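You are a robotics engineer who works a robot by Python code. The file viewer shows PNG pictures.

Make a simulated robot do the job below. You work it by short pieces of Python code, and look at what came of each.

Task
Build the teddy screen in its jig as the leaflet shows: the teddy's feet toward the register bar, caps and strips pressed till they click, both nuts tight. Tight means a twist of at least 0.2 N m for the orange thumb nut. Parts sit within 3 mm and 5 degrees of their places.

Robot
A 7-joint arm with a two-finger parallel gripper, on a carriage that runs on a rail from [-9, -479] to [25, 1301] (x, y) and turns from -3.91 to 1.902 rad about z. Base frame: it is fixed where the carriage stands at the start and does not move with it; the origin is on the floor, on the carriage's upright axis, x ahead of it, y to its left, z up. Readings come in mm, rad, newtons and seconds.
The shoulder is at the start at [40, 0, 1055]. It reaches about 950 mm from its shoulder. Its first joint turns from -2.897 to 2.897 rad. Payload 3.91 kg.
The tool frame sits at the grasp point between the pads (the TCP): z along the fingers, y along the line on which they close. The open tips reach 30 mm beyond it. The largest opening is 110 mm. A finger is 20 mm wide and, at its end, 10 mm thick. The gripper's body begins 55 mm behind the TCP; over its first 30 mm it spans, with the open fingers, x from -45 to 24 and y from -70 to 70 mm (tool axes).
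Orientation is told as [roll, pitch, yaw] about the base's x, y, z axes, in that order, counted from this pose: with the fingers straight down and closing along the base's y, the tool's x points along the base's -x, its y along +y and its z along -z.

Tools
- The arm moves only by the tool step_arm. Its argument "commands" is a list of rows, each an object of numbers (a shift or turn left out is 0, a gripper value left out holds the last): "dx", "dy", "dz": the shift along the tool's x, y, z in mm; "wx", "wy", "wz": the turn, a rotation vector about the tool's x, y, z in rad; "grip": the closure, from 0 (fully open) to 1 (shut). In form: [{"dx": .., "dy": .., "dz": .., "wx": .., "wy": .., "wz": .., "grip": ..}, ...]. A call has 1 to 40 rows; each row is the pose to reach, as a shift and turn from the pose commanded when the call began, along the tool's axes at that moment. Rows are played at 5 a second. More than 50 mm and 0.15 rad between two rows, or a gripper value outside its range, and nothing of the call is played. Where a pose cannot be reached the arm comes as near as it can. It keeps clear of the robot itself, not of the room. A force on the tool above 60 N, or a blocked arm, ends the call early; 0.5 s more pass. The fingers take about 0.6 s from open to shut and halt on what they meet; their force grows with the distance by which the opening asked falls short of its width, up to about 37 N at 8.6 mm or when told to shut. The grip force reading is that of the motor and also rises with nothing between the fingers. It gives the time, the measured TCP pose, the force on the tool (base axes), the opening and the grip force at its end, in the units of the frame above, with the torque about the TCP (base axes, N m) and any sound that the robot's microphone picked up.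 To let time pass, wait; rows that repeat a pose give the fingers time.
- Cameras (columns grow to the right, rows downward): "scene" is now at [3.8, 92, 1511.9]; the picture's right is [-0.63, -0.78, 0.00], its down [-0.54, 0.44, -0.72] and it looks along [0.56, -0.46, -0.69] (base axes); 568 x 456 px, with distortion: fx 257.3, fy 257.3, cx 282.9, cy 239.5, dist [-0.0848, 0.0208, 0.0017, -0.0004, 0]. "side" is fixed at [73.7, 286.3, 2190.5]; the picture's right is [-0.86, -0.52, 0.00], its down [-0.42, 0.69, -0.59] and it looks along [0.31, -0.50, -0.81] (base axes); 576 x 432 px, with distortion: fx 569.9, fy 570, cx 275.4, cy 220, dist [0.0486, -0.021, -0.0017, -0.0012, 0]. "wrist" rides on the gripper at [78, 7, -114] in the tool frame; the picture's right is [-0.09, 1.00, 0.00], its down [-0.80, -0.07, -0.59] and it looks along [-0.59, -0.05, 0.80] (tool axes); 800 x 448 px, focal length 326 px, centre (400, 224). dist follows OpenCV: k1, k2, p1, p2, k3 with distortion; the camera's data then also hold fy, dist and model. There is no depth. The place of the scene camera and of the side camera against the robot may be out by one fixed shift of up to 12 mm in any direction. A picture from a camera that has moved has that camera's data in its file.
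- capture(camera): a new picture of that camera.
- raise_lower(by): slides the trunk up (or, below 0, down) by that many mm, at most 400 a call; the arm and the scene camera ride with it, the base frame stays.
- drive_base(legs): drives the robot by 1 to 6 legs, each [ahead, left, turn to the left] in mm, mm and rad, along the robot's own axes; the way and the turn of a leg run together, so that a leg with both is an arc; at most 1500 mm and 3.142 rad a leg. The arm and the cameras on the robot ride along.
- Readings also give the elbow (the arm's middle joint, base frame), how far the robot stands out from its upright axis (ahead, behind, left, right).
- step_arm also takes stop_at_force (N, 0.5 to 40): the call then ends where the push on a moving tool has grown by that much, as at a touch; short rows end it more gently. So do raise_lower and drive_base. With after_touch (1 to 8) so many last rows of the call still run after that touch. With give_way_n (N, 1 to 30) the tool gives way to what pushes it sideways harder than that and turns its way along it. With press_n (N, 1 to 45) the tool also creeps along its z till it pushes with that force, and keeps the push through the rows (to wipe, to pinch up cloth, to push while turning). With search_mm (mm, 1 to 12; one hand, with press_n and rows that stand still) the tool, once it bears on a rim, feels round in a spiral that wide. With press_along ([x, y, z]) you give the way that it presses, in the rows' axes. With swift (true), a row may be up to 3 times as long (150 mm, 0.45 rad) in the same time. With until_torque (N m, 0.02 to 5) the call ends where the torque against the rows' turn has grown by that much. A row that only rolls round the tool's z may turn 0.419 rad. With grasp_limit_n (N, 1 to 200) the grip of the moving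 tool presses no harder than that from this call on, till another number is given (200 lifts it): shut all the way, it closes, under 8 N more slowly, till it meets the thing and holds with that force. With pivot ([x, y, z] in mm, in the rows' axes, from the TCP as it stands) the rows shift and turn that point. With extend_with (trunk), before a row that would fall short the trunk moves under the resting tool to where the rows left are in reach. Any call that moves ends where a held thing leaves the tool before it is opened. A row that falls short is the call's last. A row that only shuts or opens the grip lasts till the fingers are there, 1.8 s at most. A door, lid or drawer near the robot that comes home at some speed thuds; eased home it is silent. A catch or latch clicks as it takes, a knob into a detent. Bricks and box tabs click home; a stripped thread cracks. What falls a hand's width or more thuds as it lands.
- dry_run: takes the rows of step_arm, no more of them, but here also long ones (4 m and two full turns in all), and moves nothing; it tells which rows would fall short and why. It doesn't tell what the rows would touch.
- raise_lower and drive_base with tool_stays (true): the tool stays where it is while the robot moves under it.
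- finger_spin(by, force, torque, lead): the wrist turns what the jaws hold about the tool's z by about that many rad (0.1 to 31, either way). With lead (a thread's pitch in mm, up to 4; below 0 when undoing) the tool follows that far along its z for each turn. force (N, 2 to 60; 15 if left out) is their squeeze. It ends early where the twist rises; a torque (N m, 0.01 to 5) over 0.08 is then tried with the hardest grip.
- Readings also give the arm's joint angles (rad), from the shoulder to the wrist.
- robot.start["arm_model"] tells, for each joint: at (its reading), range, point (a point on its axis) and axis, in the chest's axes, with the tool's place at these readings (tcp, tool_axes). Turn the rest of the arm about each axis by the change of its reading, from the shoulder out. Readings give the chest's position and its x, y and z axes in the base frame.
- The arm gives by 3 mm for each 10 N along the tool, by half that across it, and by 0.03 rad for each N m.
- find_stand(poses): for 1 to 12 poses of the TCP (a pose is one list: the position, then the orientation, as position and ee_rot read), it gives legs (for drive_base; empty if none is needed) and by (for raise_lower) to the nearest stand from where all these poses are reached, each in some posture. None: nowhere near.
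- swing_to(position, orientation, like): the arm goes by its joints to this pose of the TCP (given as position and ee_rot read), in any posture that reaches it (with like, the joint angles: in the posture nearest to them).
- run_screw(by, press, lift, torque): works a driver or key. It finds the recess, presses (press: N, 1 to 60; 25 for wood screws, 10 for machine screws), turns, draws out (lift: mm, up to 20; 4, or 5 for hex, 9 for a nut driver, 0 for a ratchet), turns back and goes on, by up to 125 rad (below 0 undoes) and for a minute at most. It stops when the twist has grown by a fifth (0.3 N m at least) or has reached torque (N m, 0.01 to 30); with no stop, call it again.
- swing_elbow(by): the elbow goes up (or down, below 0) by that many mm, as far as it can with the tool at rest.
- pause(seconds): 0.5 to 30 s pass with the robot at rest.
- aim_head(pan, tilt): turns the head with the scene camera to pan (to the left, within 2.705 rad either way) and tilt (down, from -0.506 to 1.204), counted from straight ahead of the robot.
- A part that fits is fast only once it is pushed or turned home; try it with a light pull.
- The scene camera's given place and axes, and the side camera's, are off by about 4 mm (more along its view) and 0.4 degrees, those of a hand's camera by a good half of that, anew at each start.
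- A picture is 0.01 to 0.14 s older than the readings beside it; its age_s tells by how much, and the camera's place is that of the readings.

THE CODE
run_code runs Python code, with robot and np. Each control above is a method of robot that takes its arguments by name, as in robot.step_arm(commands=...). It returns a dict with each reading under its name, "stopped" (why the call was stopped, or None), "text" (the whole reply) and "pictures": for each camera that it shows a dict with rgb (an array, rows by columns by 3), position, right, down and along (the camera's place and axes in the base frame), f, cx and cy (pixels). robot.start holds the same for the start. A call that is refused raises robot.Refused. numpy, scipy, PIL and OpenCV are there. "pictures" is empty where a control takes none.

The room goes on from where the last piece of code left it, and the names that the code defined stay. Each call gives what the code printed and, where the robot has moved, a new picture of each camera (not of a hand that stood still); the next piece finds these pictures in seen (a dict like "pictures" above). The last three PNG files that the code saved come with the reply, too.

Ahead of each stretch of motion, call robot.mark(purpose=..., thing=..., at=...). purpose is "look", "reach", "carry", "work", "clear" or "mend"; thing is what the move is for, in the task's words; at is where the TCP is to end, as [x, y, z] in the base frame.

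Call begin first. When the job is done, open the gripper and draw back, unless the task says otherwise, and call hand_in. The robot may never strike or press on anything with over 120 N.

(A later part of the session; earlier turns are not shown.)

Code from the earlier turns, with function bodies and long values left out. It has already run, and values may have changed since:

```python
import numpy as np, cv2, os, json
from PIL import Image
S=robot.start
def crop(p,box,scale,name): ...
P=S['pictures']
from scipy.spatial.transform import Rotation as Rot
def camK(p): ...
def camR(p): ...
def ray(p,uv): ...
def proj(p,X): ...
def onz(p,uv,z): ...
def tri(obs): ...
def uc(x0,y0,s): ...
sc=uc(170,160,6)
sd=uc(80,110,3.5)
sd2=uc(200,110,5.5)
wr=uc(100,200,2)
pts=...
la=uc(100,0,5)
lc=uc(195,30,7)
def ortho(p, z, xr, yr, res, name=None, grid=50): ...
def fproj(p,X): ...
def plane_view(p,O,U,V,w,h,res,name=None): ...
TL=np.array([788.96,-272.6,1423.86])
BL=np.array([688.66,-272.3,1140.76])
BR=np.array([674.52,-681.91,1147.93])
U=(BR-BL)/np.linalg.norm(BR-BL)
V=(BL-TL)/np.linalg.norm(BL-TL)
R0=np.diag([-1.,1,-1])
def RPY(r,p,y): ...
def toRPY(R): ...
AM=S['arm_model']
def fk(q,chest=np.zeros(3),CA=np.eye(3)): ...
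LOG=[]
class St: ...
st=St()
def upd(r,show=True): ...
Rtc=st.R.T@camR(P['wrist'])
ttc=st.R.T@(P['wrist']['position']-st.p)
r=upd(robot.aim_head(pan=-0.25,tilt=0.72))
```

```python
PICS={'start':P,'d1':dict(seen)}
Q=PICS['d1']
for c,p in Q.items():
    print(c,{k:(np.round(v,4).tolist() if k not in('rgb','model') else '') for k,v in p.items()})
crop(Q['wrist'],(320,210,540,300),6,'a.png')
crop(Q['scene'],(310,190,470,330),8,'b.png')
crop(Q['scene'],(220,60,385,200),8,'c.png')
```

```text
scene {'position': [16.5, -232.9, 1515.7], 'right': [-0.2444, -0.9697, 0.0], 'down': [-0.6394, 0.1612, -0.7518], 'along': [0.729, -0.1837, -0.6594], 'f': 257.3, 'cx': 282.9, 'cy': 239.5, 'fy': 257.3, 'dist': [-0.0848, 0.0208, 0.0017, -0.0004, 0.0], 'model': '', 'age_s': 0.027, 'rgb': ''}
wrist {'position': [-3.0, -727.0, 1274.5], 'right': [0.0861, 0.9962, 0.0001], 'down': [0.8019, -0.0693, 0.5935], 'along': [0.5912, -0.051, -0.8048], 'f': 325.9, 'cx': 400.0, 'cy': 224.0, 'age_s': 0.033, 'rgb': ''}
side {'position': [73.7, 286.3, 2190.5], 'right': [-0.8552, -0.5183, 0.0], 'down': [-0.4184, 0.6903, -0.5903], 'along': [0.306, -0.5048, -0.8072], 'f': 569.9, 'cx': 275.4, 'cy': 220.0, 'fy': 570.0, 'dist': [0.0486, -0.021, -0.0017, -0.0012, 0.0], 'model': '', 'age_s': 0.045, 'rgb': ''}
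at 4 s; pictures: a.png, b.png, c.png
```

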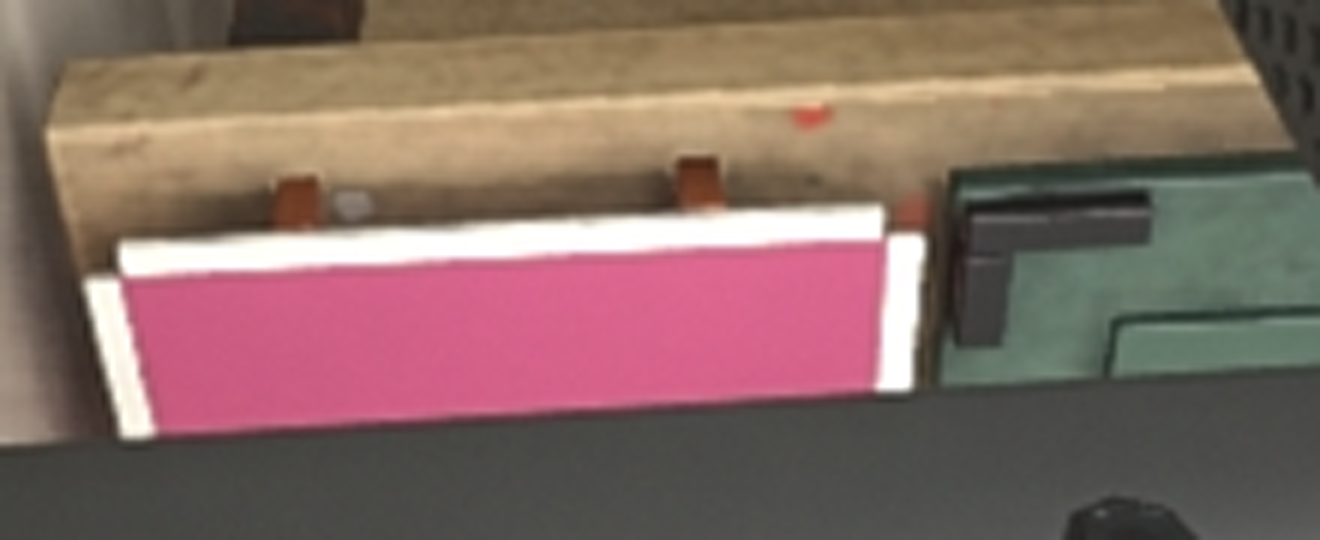

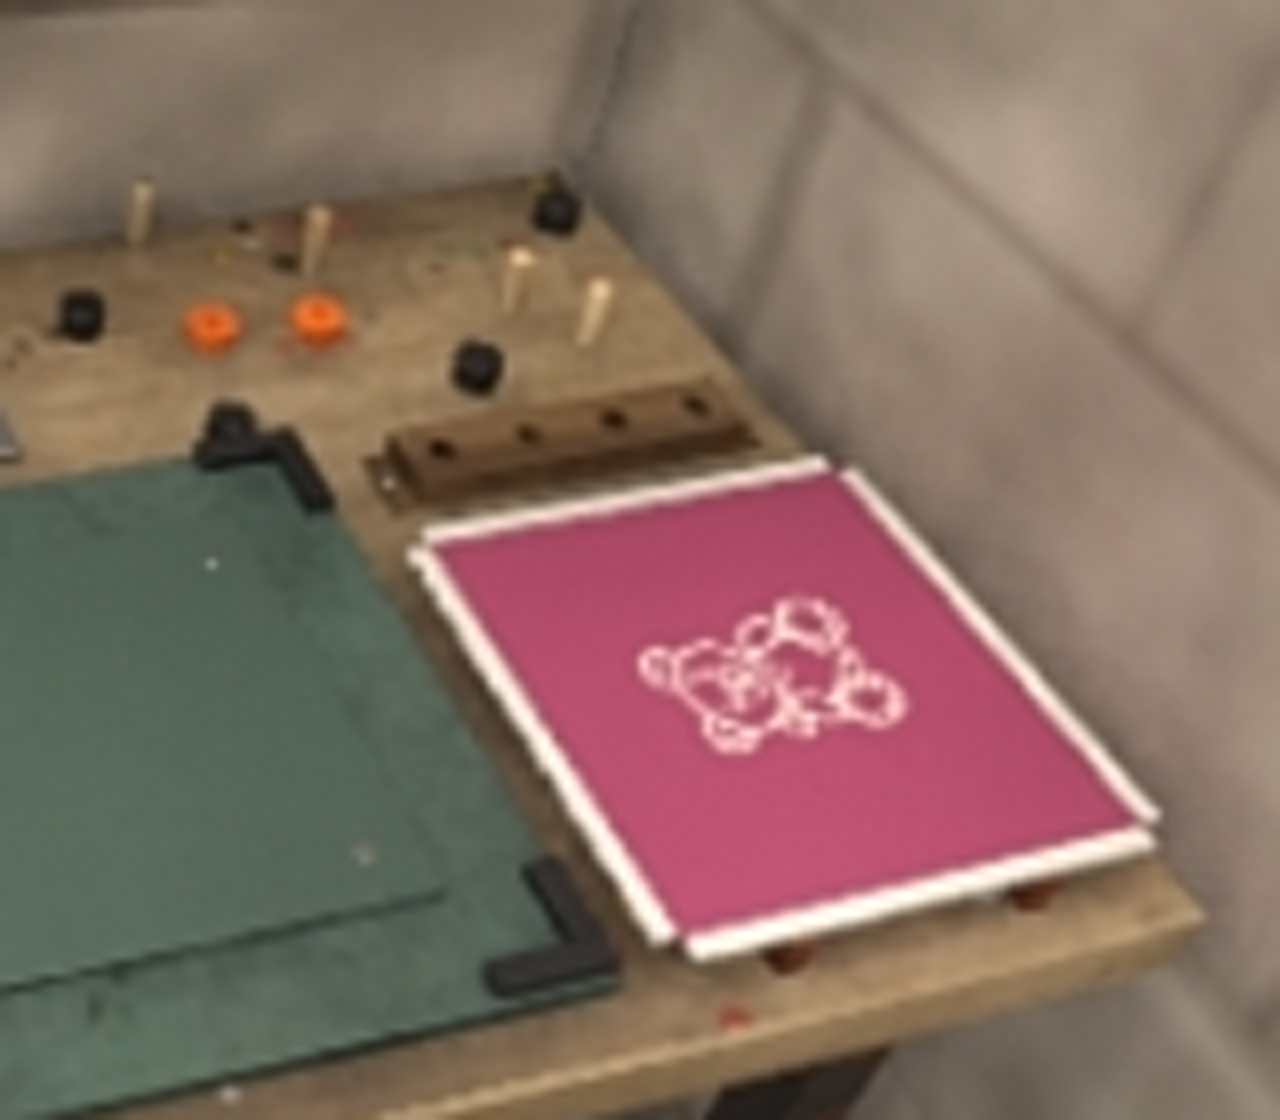

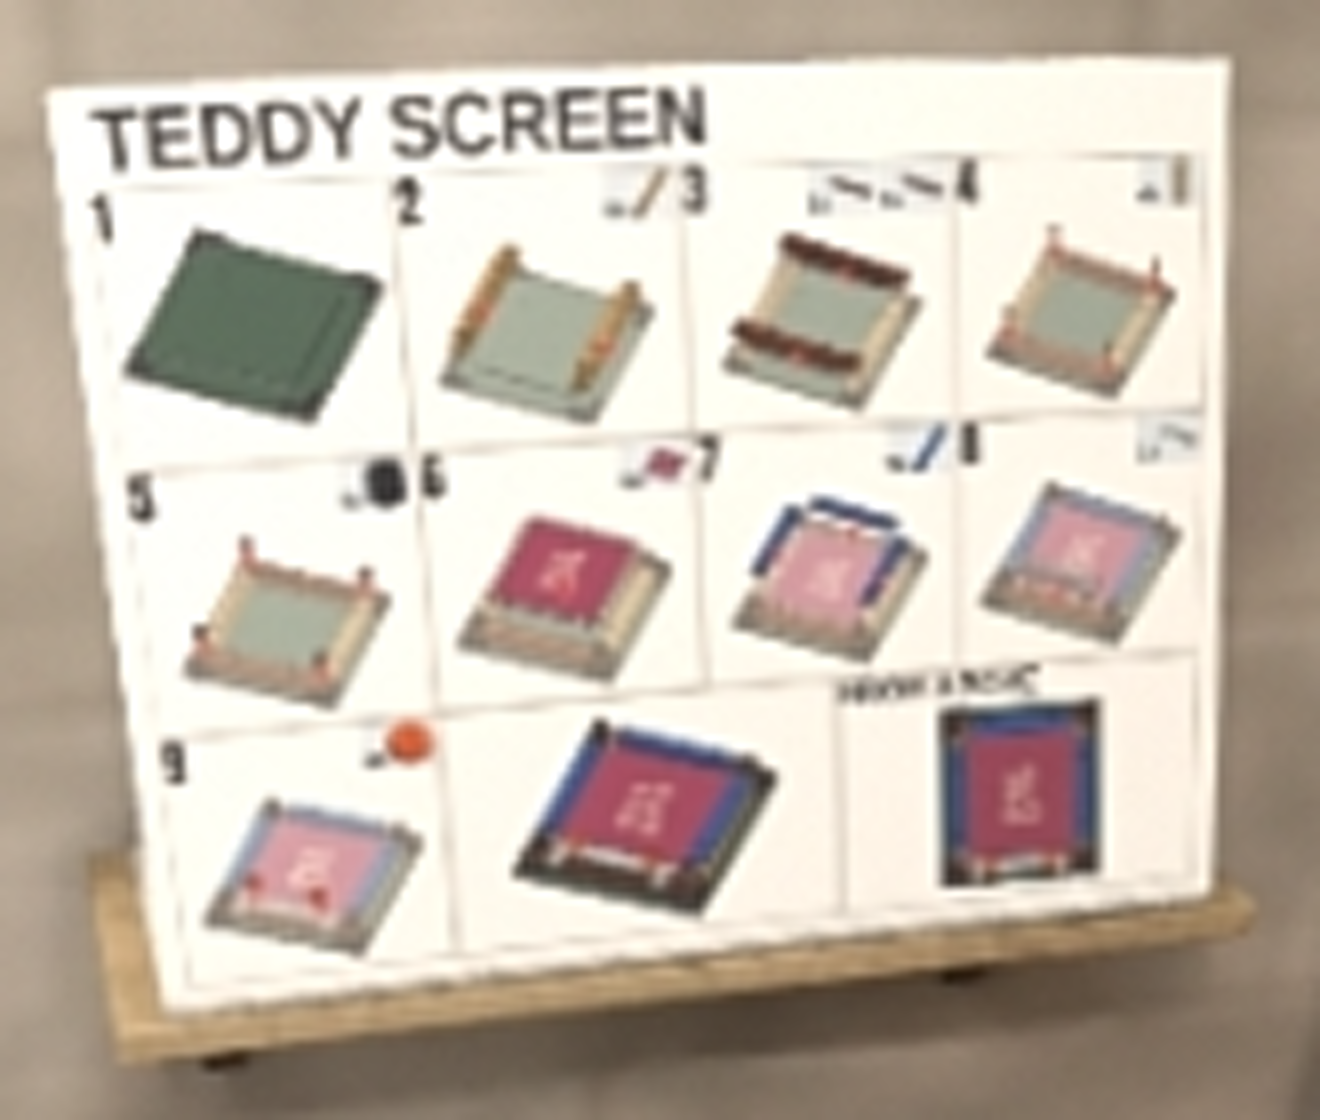

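```python
from scipy.spatial.transform import Slerp
D=np.pi/180
st.cp=st.p.copy(); st.cR=RPY(0,0.001,-0.001); st.grip=0.0
def gw(w): return float(np.clip(1-w/110.,0,1))
def make_path(wps,p0,R0_,g0,v=40.,w=0.12,blend=30.,acc=3,vend=None):
    # wps: list of (pos,R,grip|None). returns list of (pos,R,grip) rows
    Ps=[np.array(p0,float)];Rs=[R0_];Gs=[g0]
    for wp in wps:
        Ps.append(np.array(wp[0],float));Rs.append(wp[1] if wp[1] is not None else Rs[-1]);Gs.append(wp[2] if len(wp)>2 and wp[2] is not None else Gs[-1])
    L=[max(np.linalg.norm(Ps[i+1]-Ps[i])/v,np.linalg.norm(Rot.from_matrix(Rs[i].T@Rs[i+1]).as_rotvec())/w,1e-3) for i in range(len(Ps)-1)]
    T=np.r_[0,np.cumsum(L)]
    sl=Slerp(T,Rot.from_matrix(np.array(Rs)));Pa=np.array(Ps)
    def lin(s): return np.array([np.interp(s,T,Pa[:,k]) for k in range(3)])
    def pos(s):
        for i in range(1,len(Ps)-1):
            la=np.linalg.norm(Ps[i]-Ps[i-1]);lb=np.linalg.norm(Ps[i+1]-Ps[i])
            if la<1e-6 or lb<1e-6: continue
            b=min(blend,.45*la,.45*lb); sa=T[i]-L[i-1]*b/la; sb=T[i]+L[i]*b/lb
            if b>0 and sa<s<sb:
                u=0.5*(s-sa)/(T[i]-sa) if s<T[i] else .5+.5*(s-T[i])/(sb-T[i])
                return (1-u)**2*lin(sa)+2*u*(1-u)*Ps[i]+u*u*lin(sb)
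        return lin(s)
    tot=T[-1]
    n=1
    while True:
        k=np.arange(1,n+1); sp=np.minimum(1,np.minimum(k/acc,(n+1-k)/(acc+1)))
        if sp.sum()>=tot: break
        n+=1
    ss=np.minimum(np.cumsum(sp)*tot/sp.sum(),tot)
    return [(pos(s),sl(s).as_matrix(),float(np.interp(s,T,Gs))) for s in ss]
def to_rows(path,cp,cR,sendgrip=True):
    rows=[]
    for p,R,g in path:
        d=cR.T@(p-cp);wv=Rot.from_matrix(cR.T@R).as_rotvec()
        row=dict(dx=float(d[0]),dy=float(d[1]),dz=float(d[2]),wx=float(wv[0]),wy=float(wv[1]),wz=float(wv[2]))
        if sendgrip: row['grip']=float(g)
        rows.append(row)
    return rows
def err():
    return st.p-st.cp, Rot.from_matrix(st.R@st.cR.T).as_rotvec()
def play(path,show=True,**kw):
    r=None
    for i in range(0,len(path),40):
        ch=path[i:i+40]
        r=robot.step_arm(commands=to_rows(ch,st.cp,st.cR),**kw)
        upd(r,show); st.cp,st.cR,st.grip=ch[-1][0].copy(),ch[-1][1].copy(),ch[-1][2]
        if r['stopped']:
            st.cp=st.p.copy(); print('STOP:',r['stopped']); break
    if show:
        e=err(); print('   meas-cmd',e[0],e[1].round(4).tolist(),'q',r['joint angles'],'elbow',r['elbow'],'chest',r['chest position'])
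    return r
def go(*wps,v=40.,w=0.12,blend=30.,acc=3,hold=0,show=True,**kw):
    path=make_path(wps,st.cp,st.cR,st.grip,v,w,blend,acc)
    path+= [path[-1]]*hold
    return play(path,show,**kw)
def dry(*wps,v=40.,w=0.12,blend=30.):
    path=make_path(wps,st.cp,st.cR,st.grip,v,w,blend)
    if len(path)>40: path=[path[i] for i in np.linspace(0,len(path)-1,40).round().astype(int)]
    r=robot.dry_run(commands=to_rows(path,st.cp,st.cR)); print(len(path),r['text']); return r
WP={}
def snap(name,cams=('wrist',)):
    for c in cams:
        r=robot.capture(camera=c); p=r['pictures'][c]; p['tp']=st.p.copy(); p['tR']=st.R.copy(); p['cp']=st.cp.copy(); p['cR']=st.cR.copy(); p['q']=st.r['joint angles']
        WP[name if c=='wrist' else name+'_'+c]=p
    return WP[name] if 'wrist' in cams else p
W1=(np.array([330,-690,1160.]),RPY(0,-22*D,0)); W2=(np.array([545,-485,1345.]),RPY(0,-55*D,0))
dry(W1,W2)
robot.mark(purpose='look',thing='leaflet',at=[545,-485,1345])
r=go(W1); print(list(r['pictures'].keys()))
p=snap('l1'); Image.fromarray(p['rgb']).resize((1600,896),Image.LANCZOS).save('a.png')
r=go(W2)
p=snap('l2'); Image.fromarray(p['rgb'][::-1,::-1]).resize((1600,896),Image.LANCZOS).save('b.png')
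```

```text
18 every row is in reach
t 6.0 p [331.3, -689.4, 1161.2] rpy [0.005, -0.384, -0.003] F [0.2, 0.0, -0.3] T [0.0, 0.0, -0.01] w 110.0 ff 0.2 stop None
    joints allow a turn about the tool's z of : [4.014, -1.745]
   meas-cmd [1.3 0.6 1.2] [0.0046, -0.0, -0.0011] q [0.433, 0.023, -0.557, 1.89, 0.384, 1.051, -1.147] elbow [60.9, -395.2, 1433.6] chest [-7.7, -359.9, 1055.2]
[]
t 8.9 p [542.8, -482.5, 1346.6] rpy [0.003, -0.958, 0.002] F [-0.7, -0.1, -0.8] T [-0.02, 0.01, 0.03] w 110.0 ff 0.0 stop None
    joints allow a turn about the tool's z of : [3.491, -2.443]
   meas-cmd [-2.2  2.5  1.6] [0.0017, 0.0019, 0.0045] q [0.161, -0.093, -0.168, 1.689, 0.431, 0.66, -0.555] elbow [33.9, -366.2, 1439.2] chest [-7.8, -359.9, 1055.2]
at 9 s; pictures: scene, wrist, side, a.png, b.png
```

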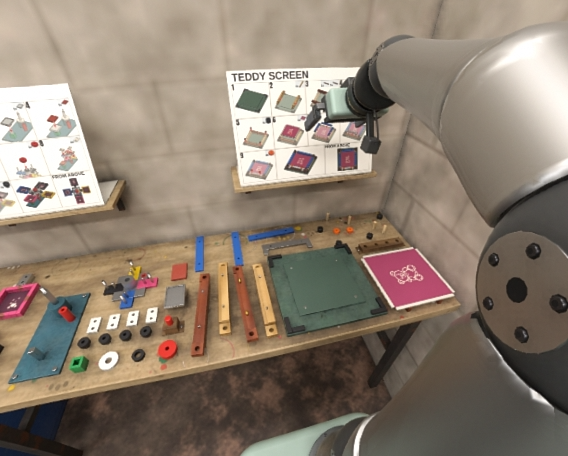

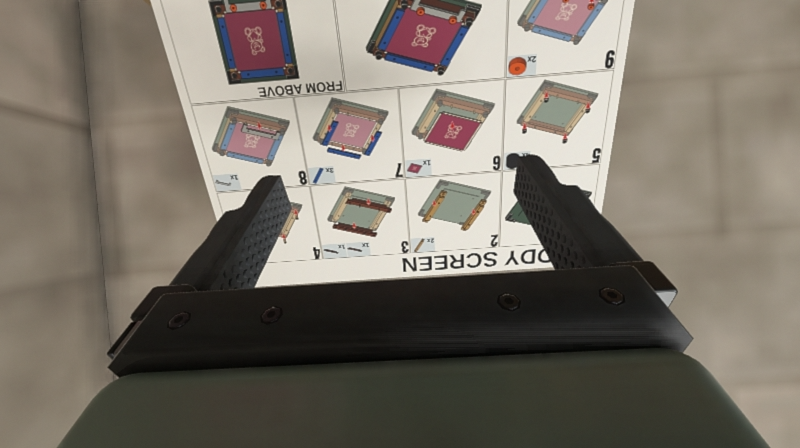

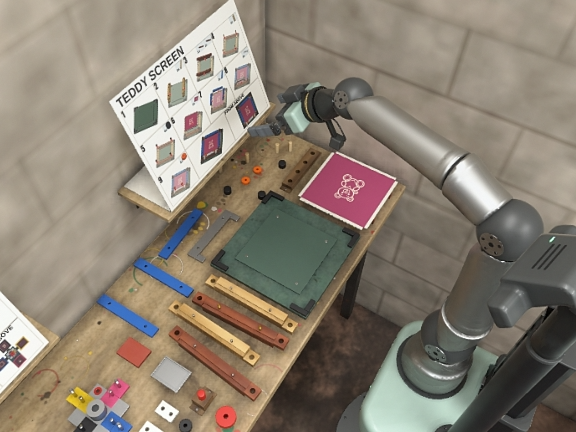

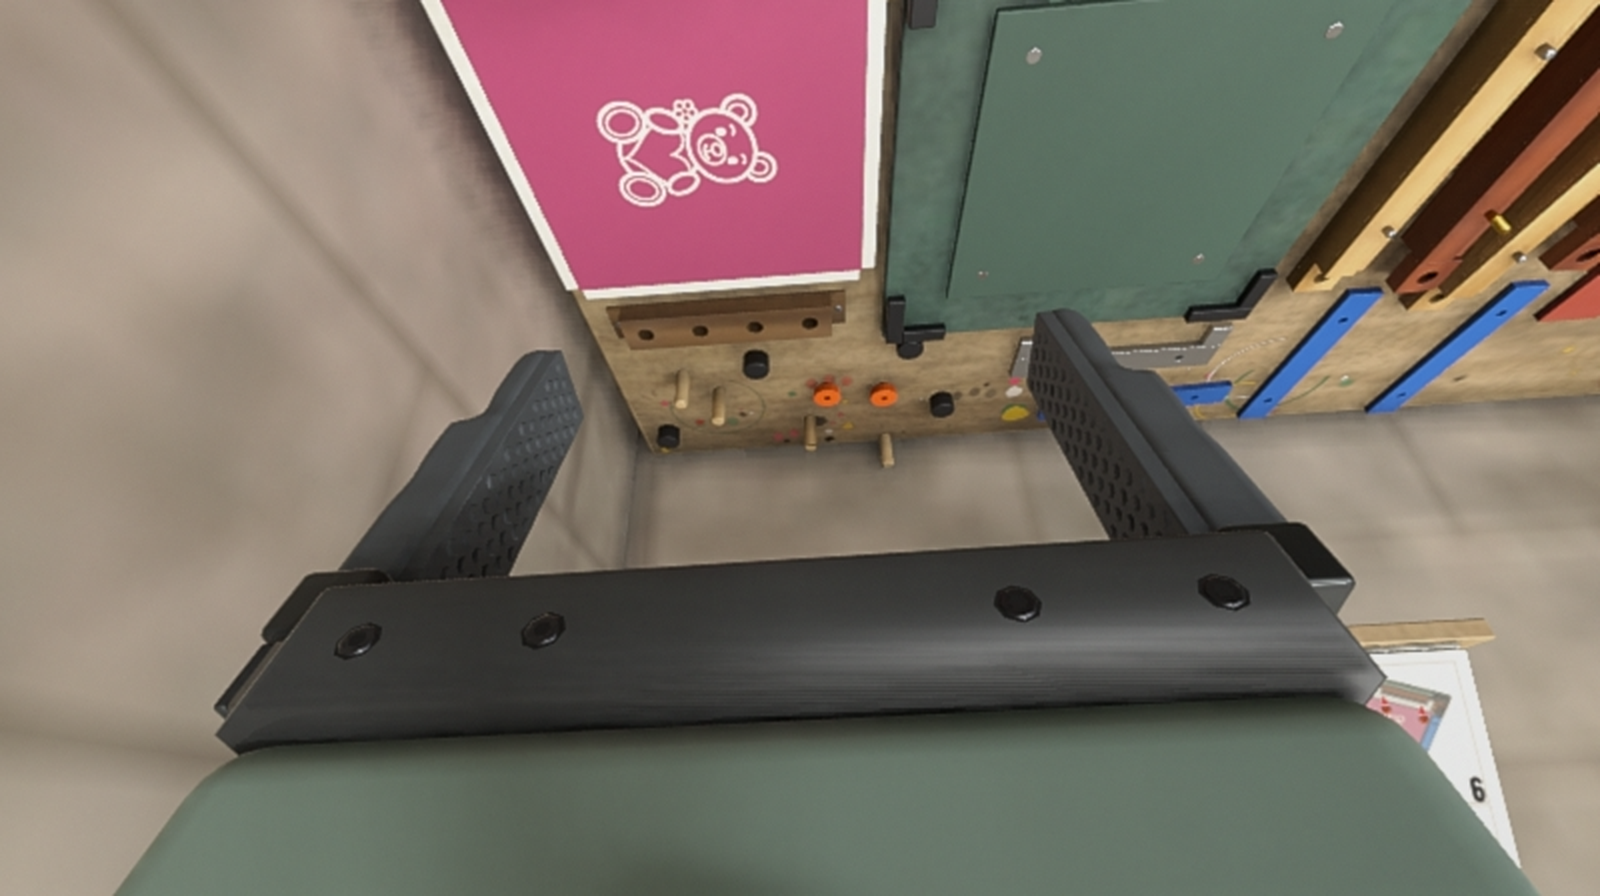

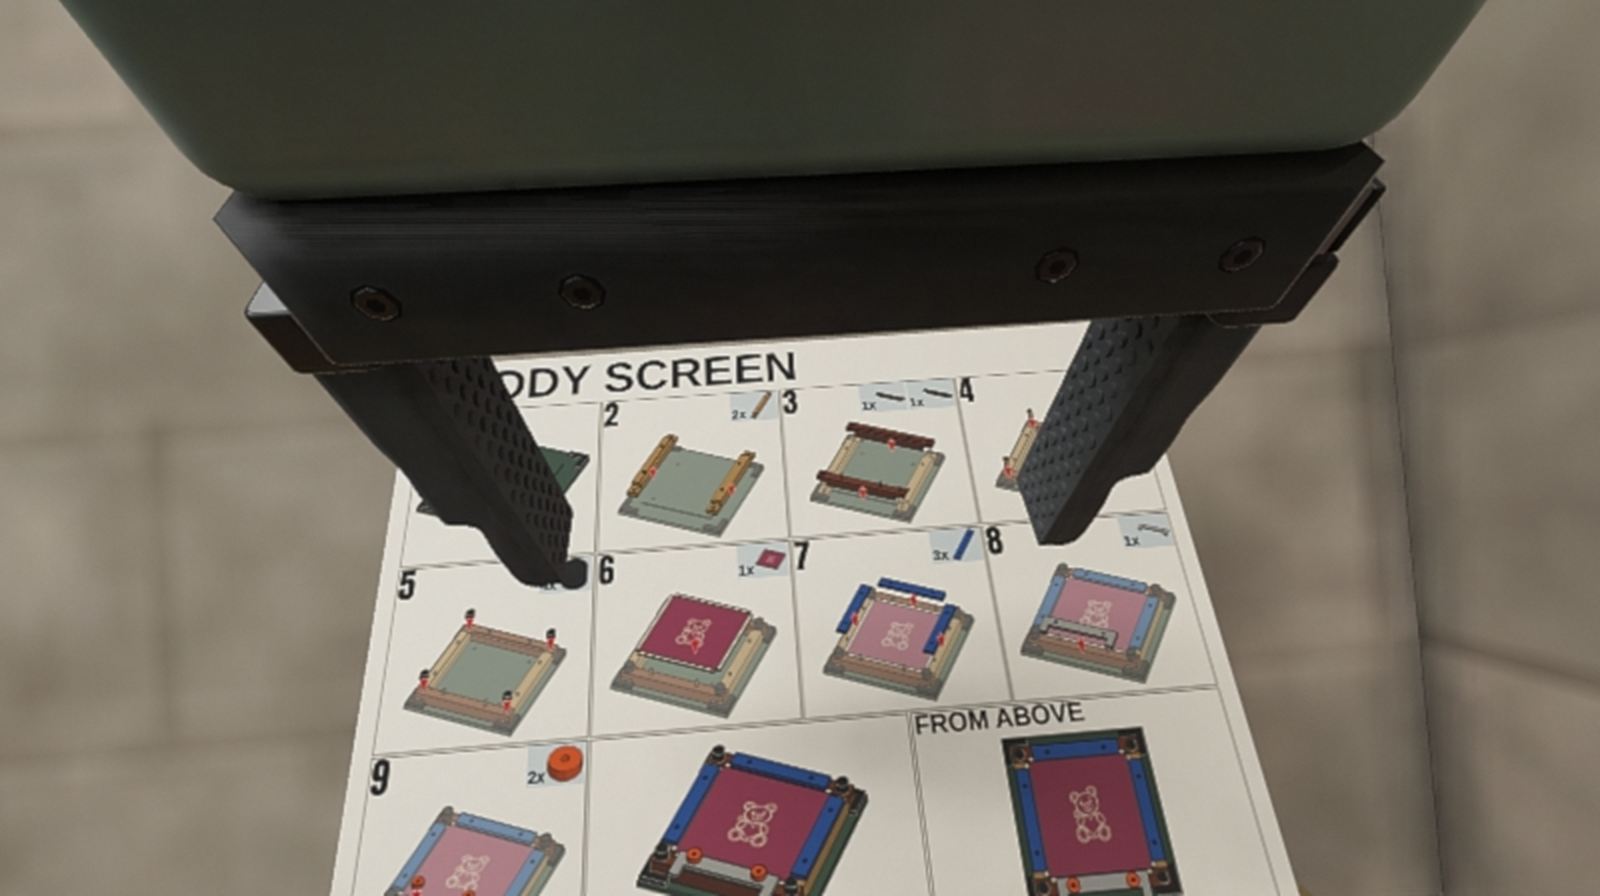

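```python
r=robot.capture(camera='wrist'); print(r['text'])
im=WP['l2']['rgb'][::-1,::-1].copy()
crop(im,(290,185,500,275),7,'a.png')
crop(im,(190,260,610,448),3.8,'b.png')
crop(im,(300,350,610,448),5,'c.png')
for k in WP: 
    p=WP[k]; print(k,p['position'],p['tR'].T@(p['position']-p['tp']),Rot.from_matrix(p['tR'].T@camR(p)).as_rotvec().round(4).tolist())
```

```text
taken
l1 [ 216.4 -682.7 1236.8] [  78.23    6.92 -113.11] [-0.4804, -0.5268, 1.5973]
l2 [ 405.2 -476.6 1348.5] [  77.58    6.52 -113.63] [-0.4805, -0.528, 1.5959]
at 9 s; pictures: a.png, b.png, c.png
```

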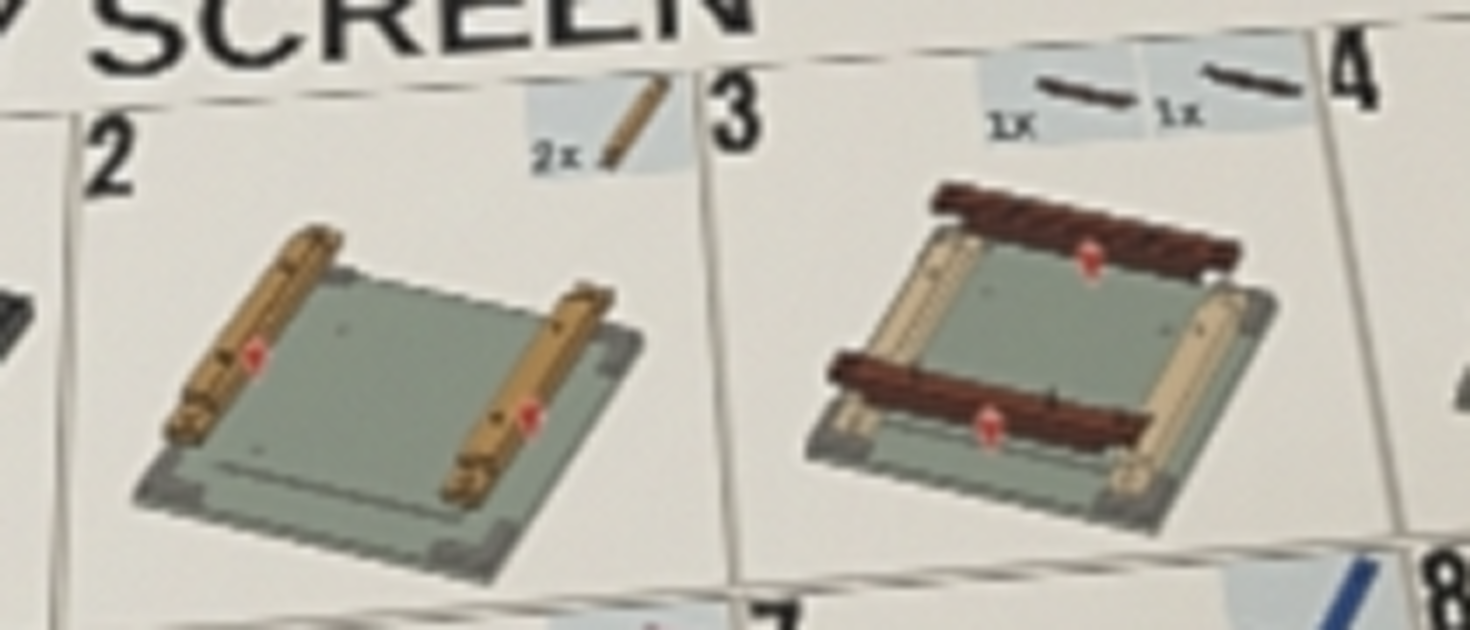

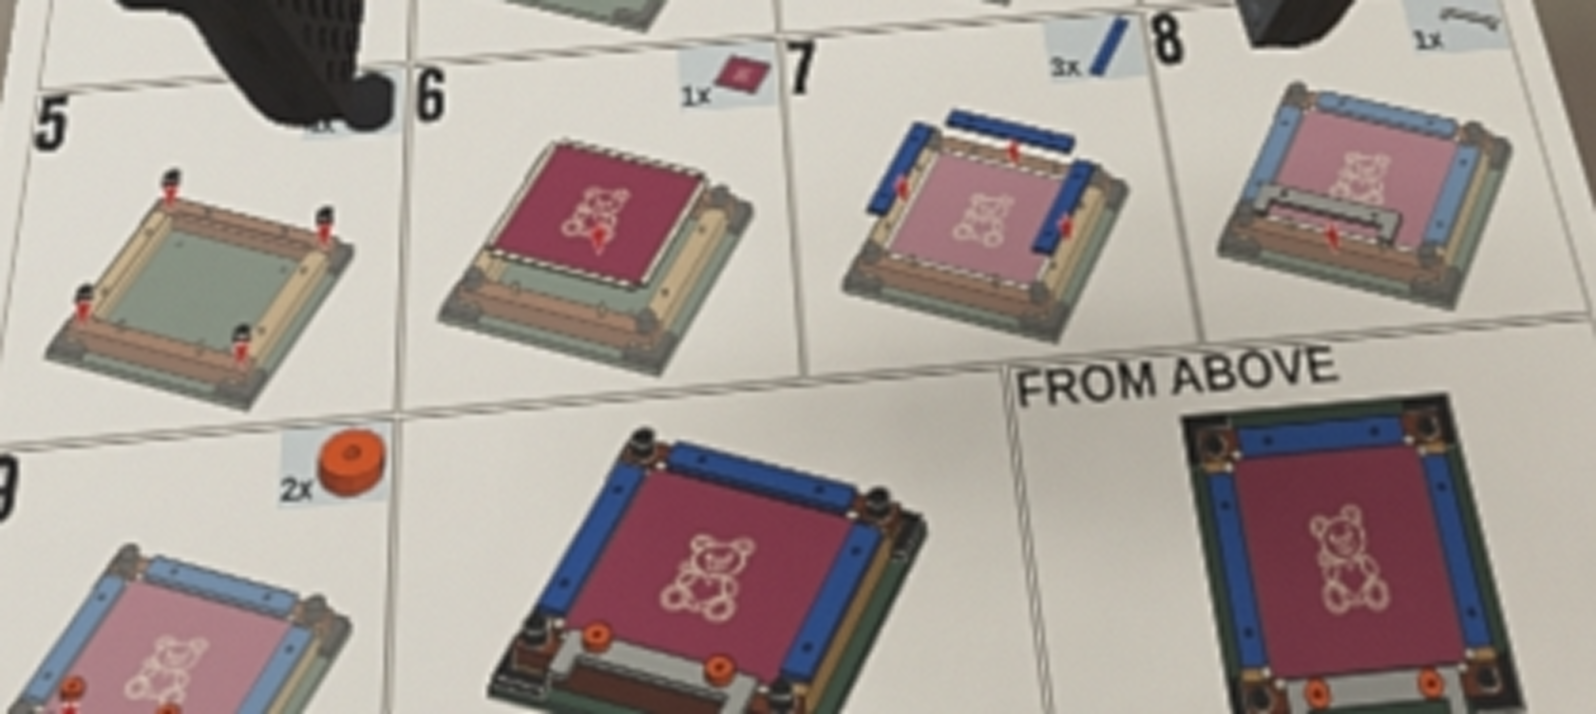

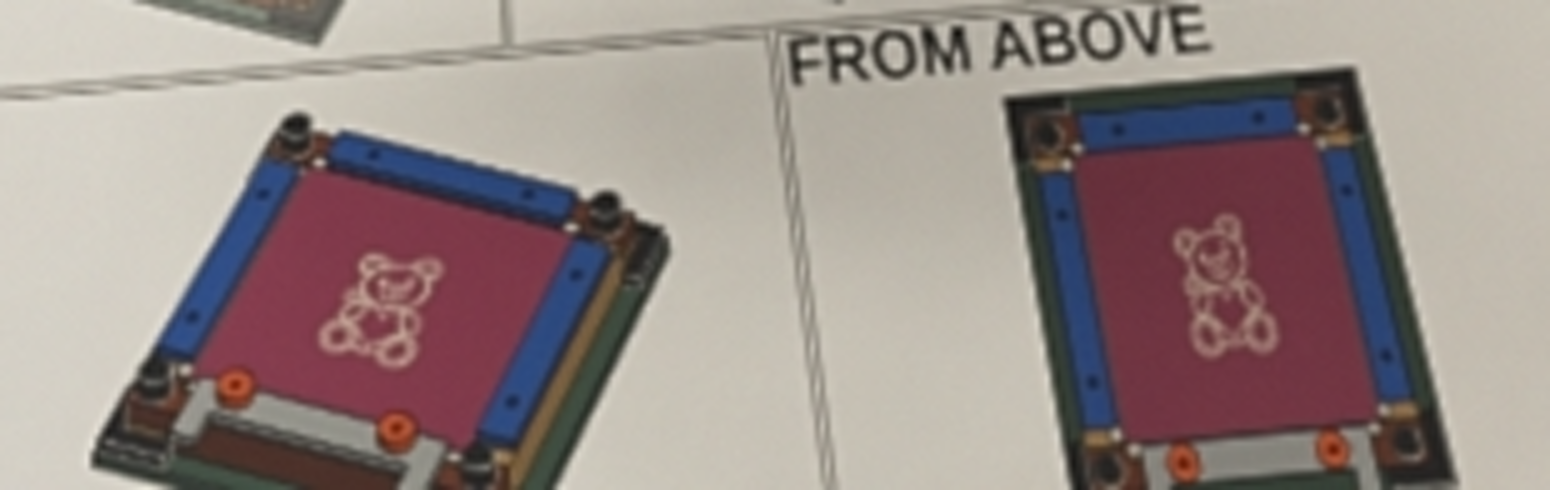

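```python
robot.mark(purpose='reach',thing='first pine rail',at=[493,-286,896])
r=go(([470,-440,1190],RPY(0,-18*D,0)),([410,-390,1085],RPY(0,0,0)),blend=60)
p=snap('a1'); Image.fromarray(p['rgb'][::-1,::-1]).resize((1600,896),Image.LANCZOS).save('a.png')
r=go(([425,-295,1010],RPY(0,0,0)))
p=snap('a2'); Image.fromarray(p['rgb'][::-1,::-1]).resize((1600,896),Image.LANCZOS).save('b.png')
```

```text
t 11.6 p [407.9, -389.4, 1086.4] rpy [-0.001, -0.003, 0.0] F [0.6, -0.6, 0.1] T [0.01, -0.01, -0.04] w 110.0 ff 0.0 stop None
    joints allow a turn about the tool's z of : [2.967, -2.793]
   meas-cmd [-2.1  0.6  1.4] [-0.001, -0.003, -0.0] q [0.082, 0.016, 0.002, 2.063, 0.0, 1.059, -0.08] elbow [78.1, -363.0, 1433.8] chest [-7.6, -359.9, 1055.2]
t 13.3 p [422.7, -295.6, 1009.6] rpy [-0.001, -0.003, 0.0] F [-0.4, -0.4, -0.1] T [-0.04, -0.03, 0.0] w 110.0 ff 0.1 stop None
    joints allow a turn about the tool's z of : [2.967, -3.316]
   meas-cmd [-2.3 -0.6 -0.4] [-0.001, -0.003, -0.0] q [-0.061, 0.164, 0.11, 2.126, -0.024, 0.85, 0.188] elbow [133.3, -347.7, 1425.5] chest [-6.9, -359.9, 1055.8]
at 13 s; pictures: scene, wrist, side, a.png, b.png
```

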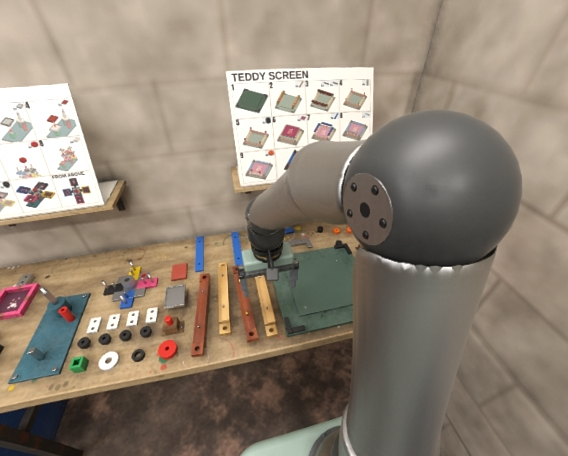

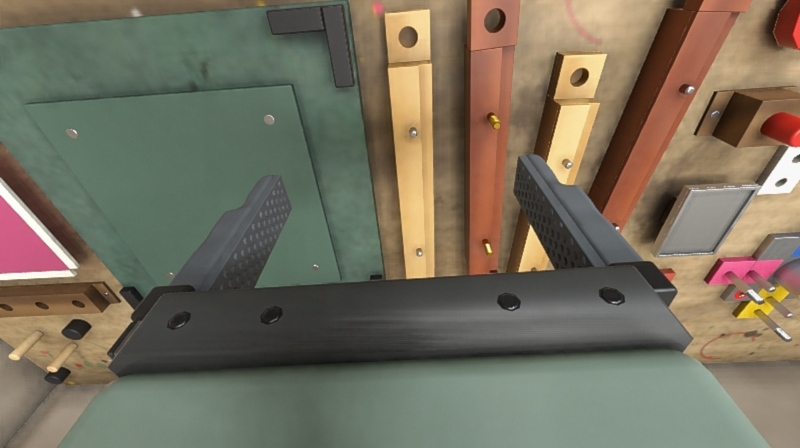

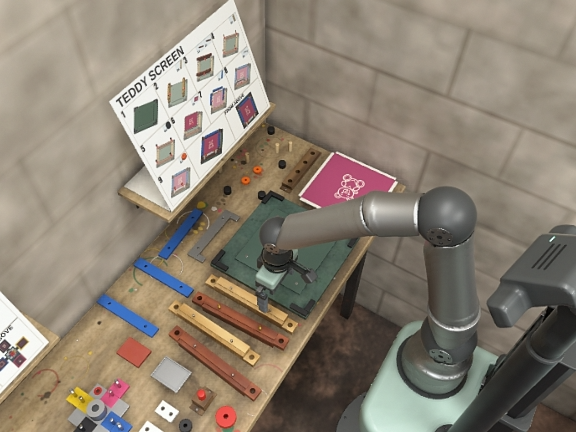

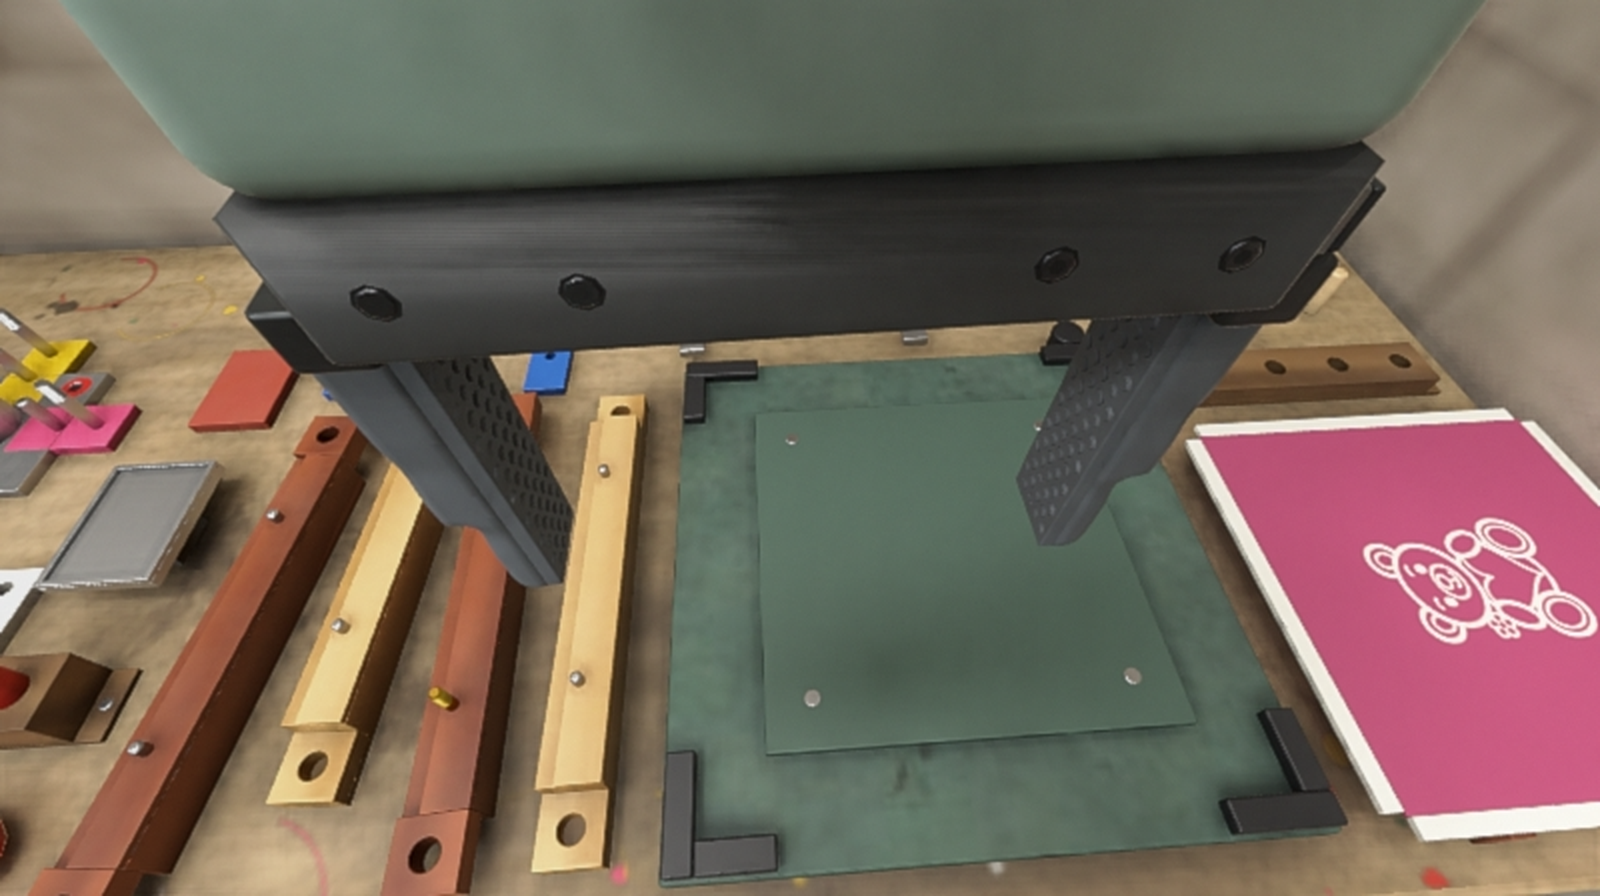

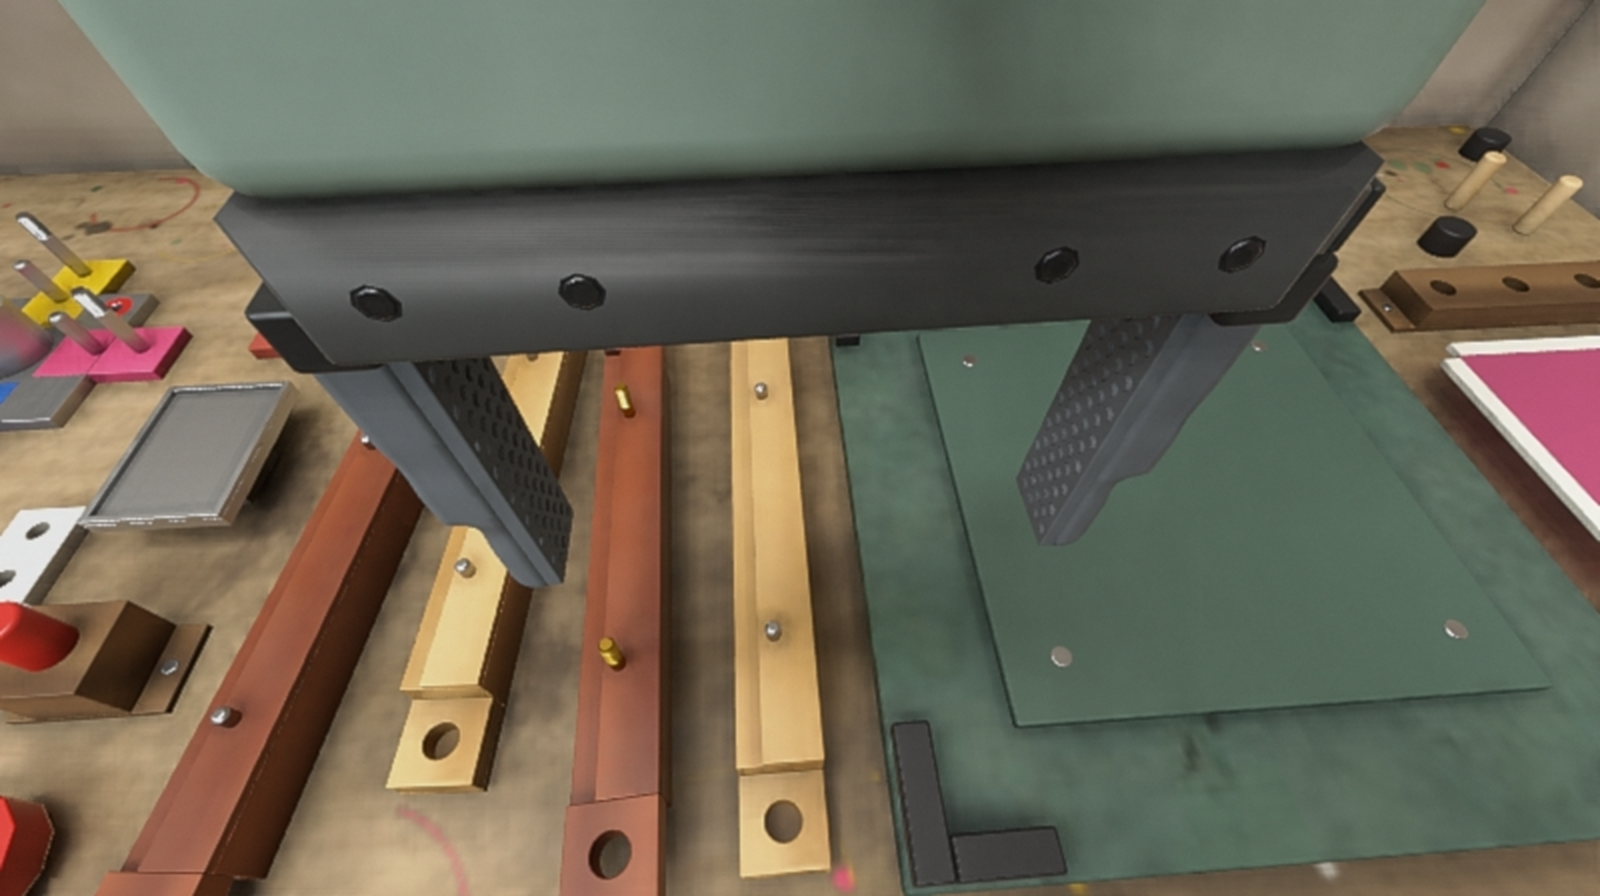

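```python
from scipy.optimize import least_squares
from scipy.ndimage import map_coordinates, gaussian_filter1d
for nm,src,rr in [('s0',P['wrist'],LOG[0]),('d1',Q['wrist'],LOG[2])]:
    p=dict(src); p['tp']=np.array(rr['position']); p['tR']=RPY(*rr['ee_rot']); WP[nm]=p
def ur(X,Y,s=2.): return np.array([799-((X+.5)/s-.5),447-((Y+.5)/s-.5)])
def un(X,Y,s=2.): return np.array([(X+.5)/s-.5,(Y+.5)/s-.5])
def samp(p,X):
    uv=fproj(p,X.reshape(-1,3)); im=p['rgb'].astype(float)
    return np.stack([map_coordinates(im[...,c],[uv[:,1],uv[:,0]],order=3,mode='nearest') for c in range(3)],-1).reshape(X.shape[:-1]+(3,))
def circ(p,c,r,band=2.0,fixr=False,angs=None,sign=0,it=3):
    c=np.array(c,float)
    for _ in range(it):
        a=np.linspace(0,2*np.pi,72,endpoint=False) if angs is None else np.array(angs)
        rr=np.arange(max(.2,r-band),r+band,.05)
        X=c+np.stack([np.outer(np.cos(a),rr),np.outer(np.sin(a),rr),np.zeros((len(a),len(rr)))],-1)
        v=samp(p,X); g=gaussian_filter1d(v,4,axis=1,order=1)
        m=np.linalg.norm(g,axis=-1) if sign==0 else sign*g.sum(-1)
        k=m.argmax(1); w=m.max(1); pts=X[np.arange(len(a)),k][:,:2]; w=np.clip(w/np.median(w),0,1)
        f=lambda x:(np.linalg.norm(pts-x[:2],axis=1)-(r if fixr else x[2]))*w
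        s=least_squares(f,[c[0],c[1],r],loss='soft_l1',f_scale=.15)
        c[:2]=s.x[:2]
        if not fixr: r=s.x[2]
    return c,r,np.median(np.abs(s.fun))
OBS={}
def addc(name,view,uv,z,r,**kw):
    p=WP[view]; c,rr,e=circ(p,onz(p,uv,z)[0],r,**kw); OBS.setdefault(name,{})[view]=fproj(p,c)[0]; print(name,view,c,round(rr,2),round(e,2))
for n,v,uv in [('s1','a1',ur(812,698)),('s2','a1',ur(1133,676)),('s3','a1',ur(792,439)),('s1','a2',ur(1061,656)),('s2','a2',ur(1456,629)),('s3','a2',ur(969,361)),
               ('s1','l1',un(1334,30)),('s2','l1',un(1034,55)),('s3','l1',un(1199,258)),('s4','l1',un(983,273))]:
    addc(n,v,uv,868,3.5,band=1.8,sign=-1)
for n,v,uv,z in [('pAn','a1',ur(570,829),868),('pAn','a2',ur(783,821),868),('rAn','a1',ur(425,856),880),('rAn','a2',ur(609,854),880),('pBn','a1',ur(312,766),868),('pBn','a2',ur(440,740),868)]:
    addc(n,v,uv,z,6.5,band=2,sign=1)
for n,o in OBS.items():
    if len(o)>1: print(n,tri([(WP[v],uv) for v,uv in o.items()]))
```

```text
s1 a1 [ 423.72 -398.51  868.  ] 3.93 0.05
s2 a1 [ 420.57 -560.72  868.  ] 4.14 0.14
s3 a1 [ 585.25 -401.34  868.  ] 4.17 0.08
s1 a2 [ 423.1  -398.01  868.  ] 3.99 0.08
s2 a2 [ 419.64 -559.91  868.  ] 4.04 0.14
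s3 a2 [ 582.3  -400.07  868.  ] 2.33 0.11
s1 l1 [ 423.6  -395.01  868.  ] 3.94 0.13
s2 l1 [ 420.34 -556.93  868.  ] 4.02 0.1
s3 l1 [ 585.36 -398.58  868.  ] 4.17 0.24
s4 l1 [ 580.59 -559.67  868.  ] 3.17 0.4
pAn a1 [ 376.81 -286.51  868.  ] 6.47 0.05
pAn a2 [ 376.44 -284.93  868.  ] 6.52 0.05
rAn a1 [ 371.09 -230.27  880.  ] 6.61 0.05
rAn a2 [ 370.76 -229.74  880.  ] 6.7 0.05
pBn a1 [ 413.22 -163.48  868.  ] 6.39 0.05
pBn a2 [ 413.04 -162.53  868.  ] 6.48 0.05
s1 (array([ 422.47, -397.49,  870.62]), [array([ 0.9, -0.6]), array([-0.7,  0.3]), array([-0.6,  0.4])])
s2 (array([ 419.24, -558.19,  870.58]), [array([ 0.9, -0.7]), array([-0.9,  0.5]), array([-0.4,  0.3])])
s3 (array([ 583.07, -400.43,  869.39]), [array([ 0.6, -0.7]), array([-0.4,  1.4]), array([-0.3, -0.4])])
pAn (array([ 377.33, -284.89,  862.45]), [array([ 0. , -0.3]), array([0. , 0.4])])
rAn (array([ 371.17, -229.24,  877.86]), [array([ 0.1, -0.3]), array([-0. ,  0.3])])
pBn (array([ 414.58, -159.72,  862.29]), [array([ 0., -0.]), array([0., 0.])])
at 13 s; pictures: none, as the robot has not moved
```

```python
ortho(WP['a1'],876,(335,665),(-640,-250),0.28,'a.png',grid=25)
ortho(WP['a2'],868,(340,480),(-430,-200),0.15,'b.png',grid=10)
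```

```text
at 13 s; pictures: a.png, b.png
```

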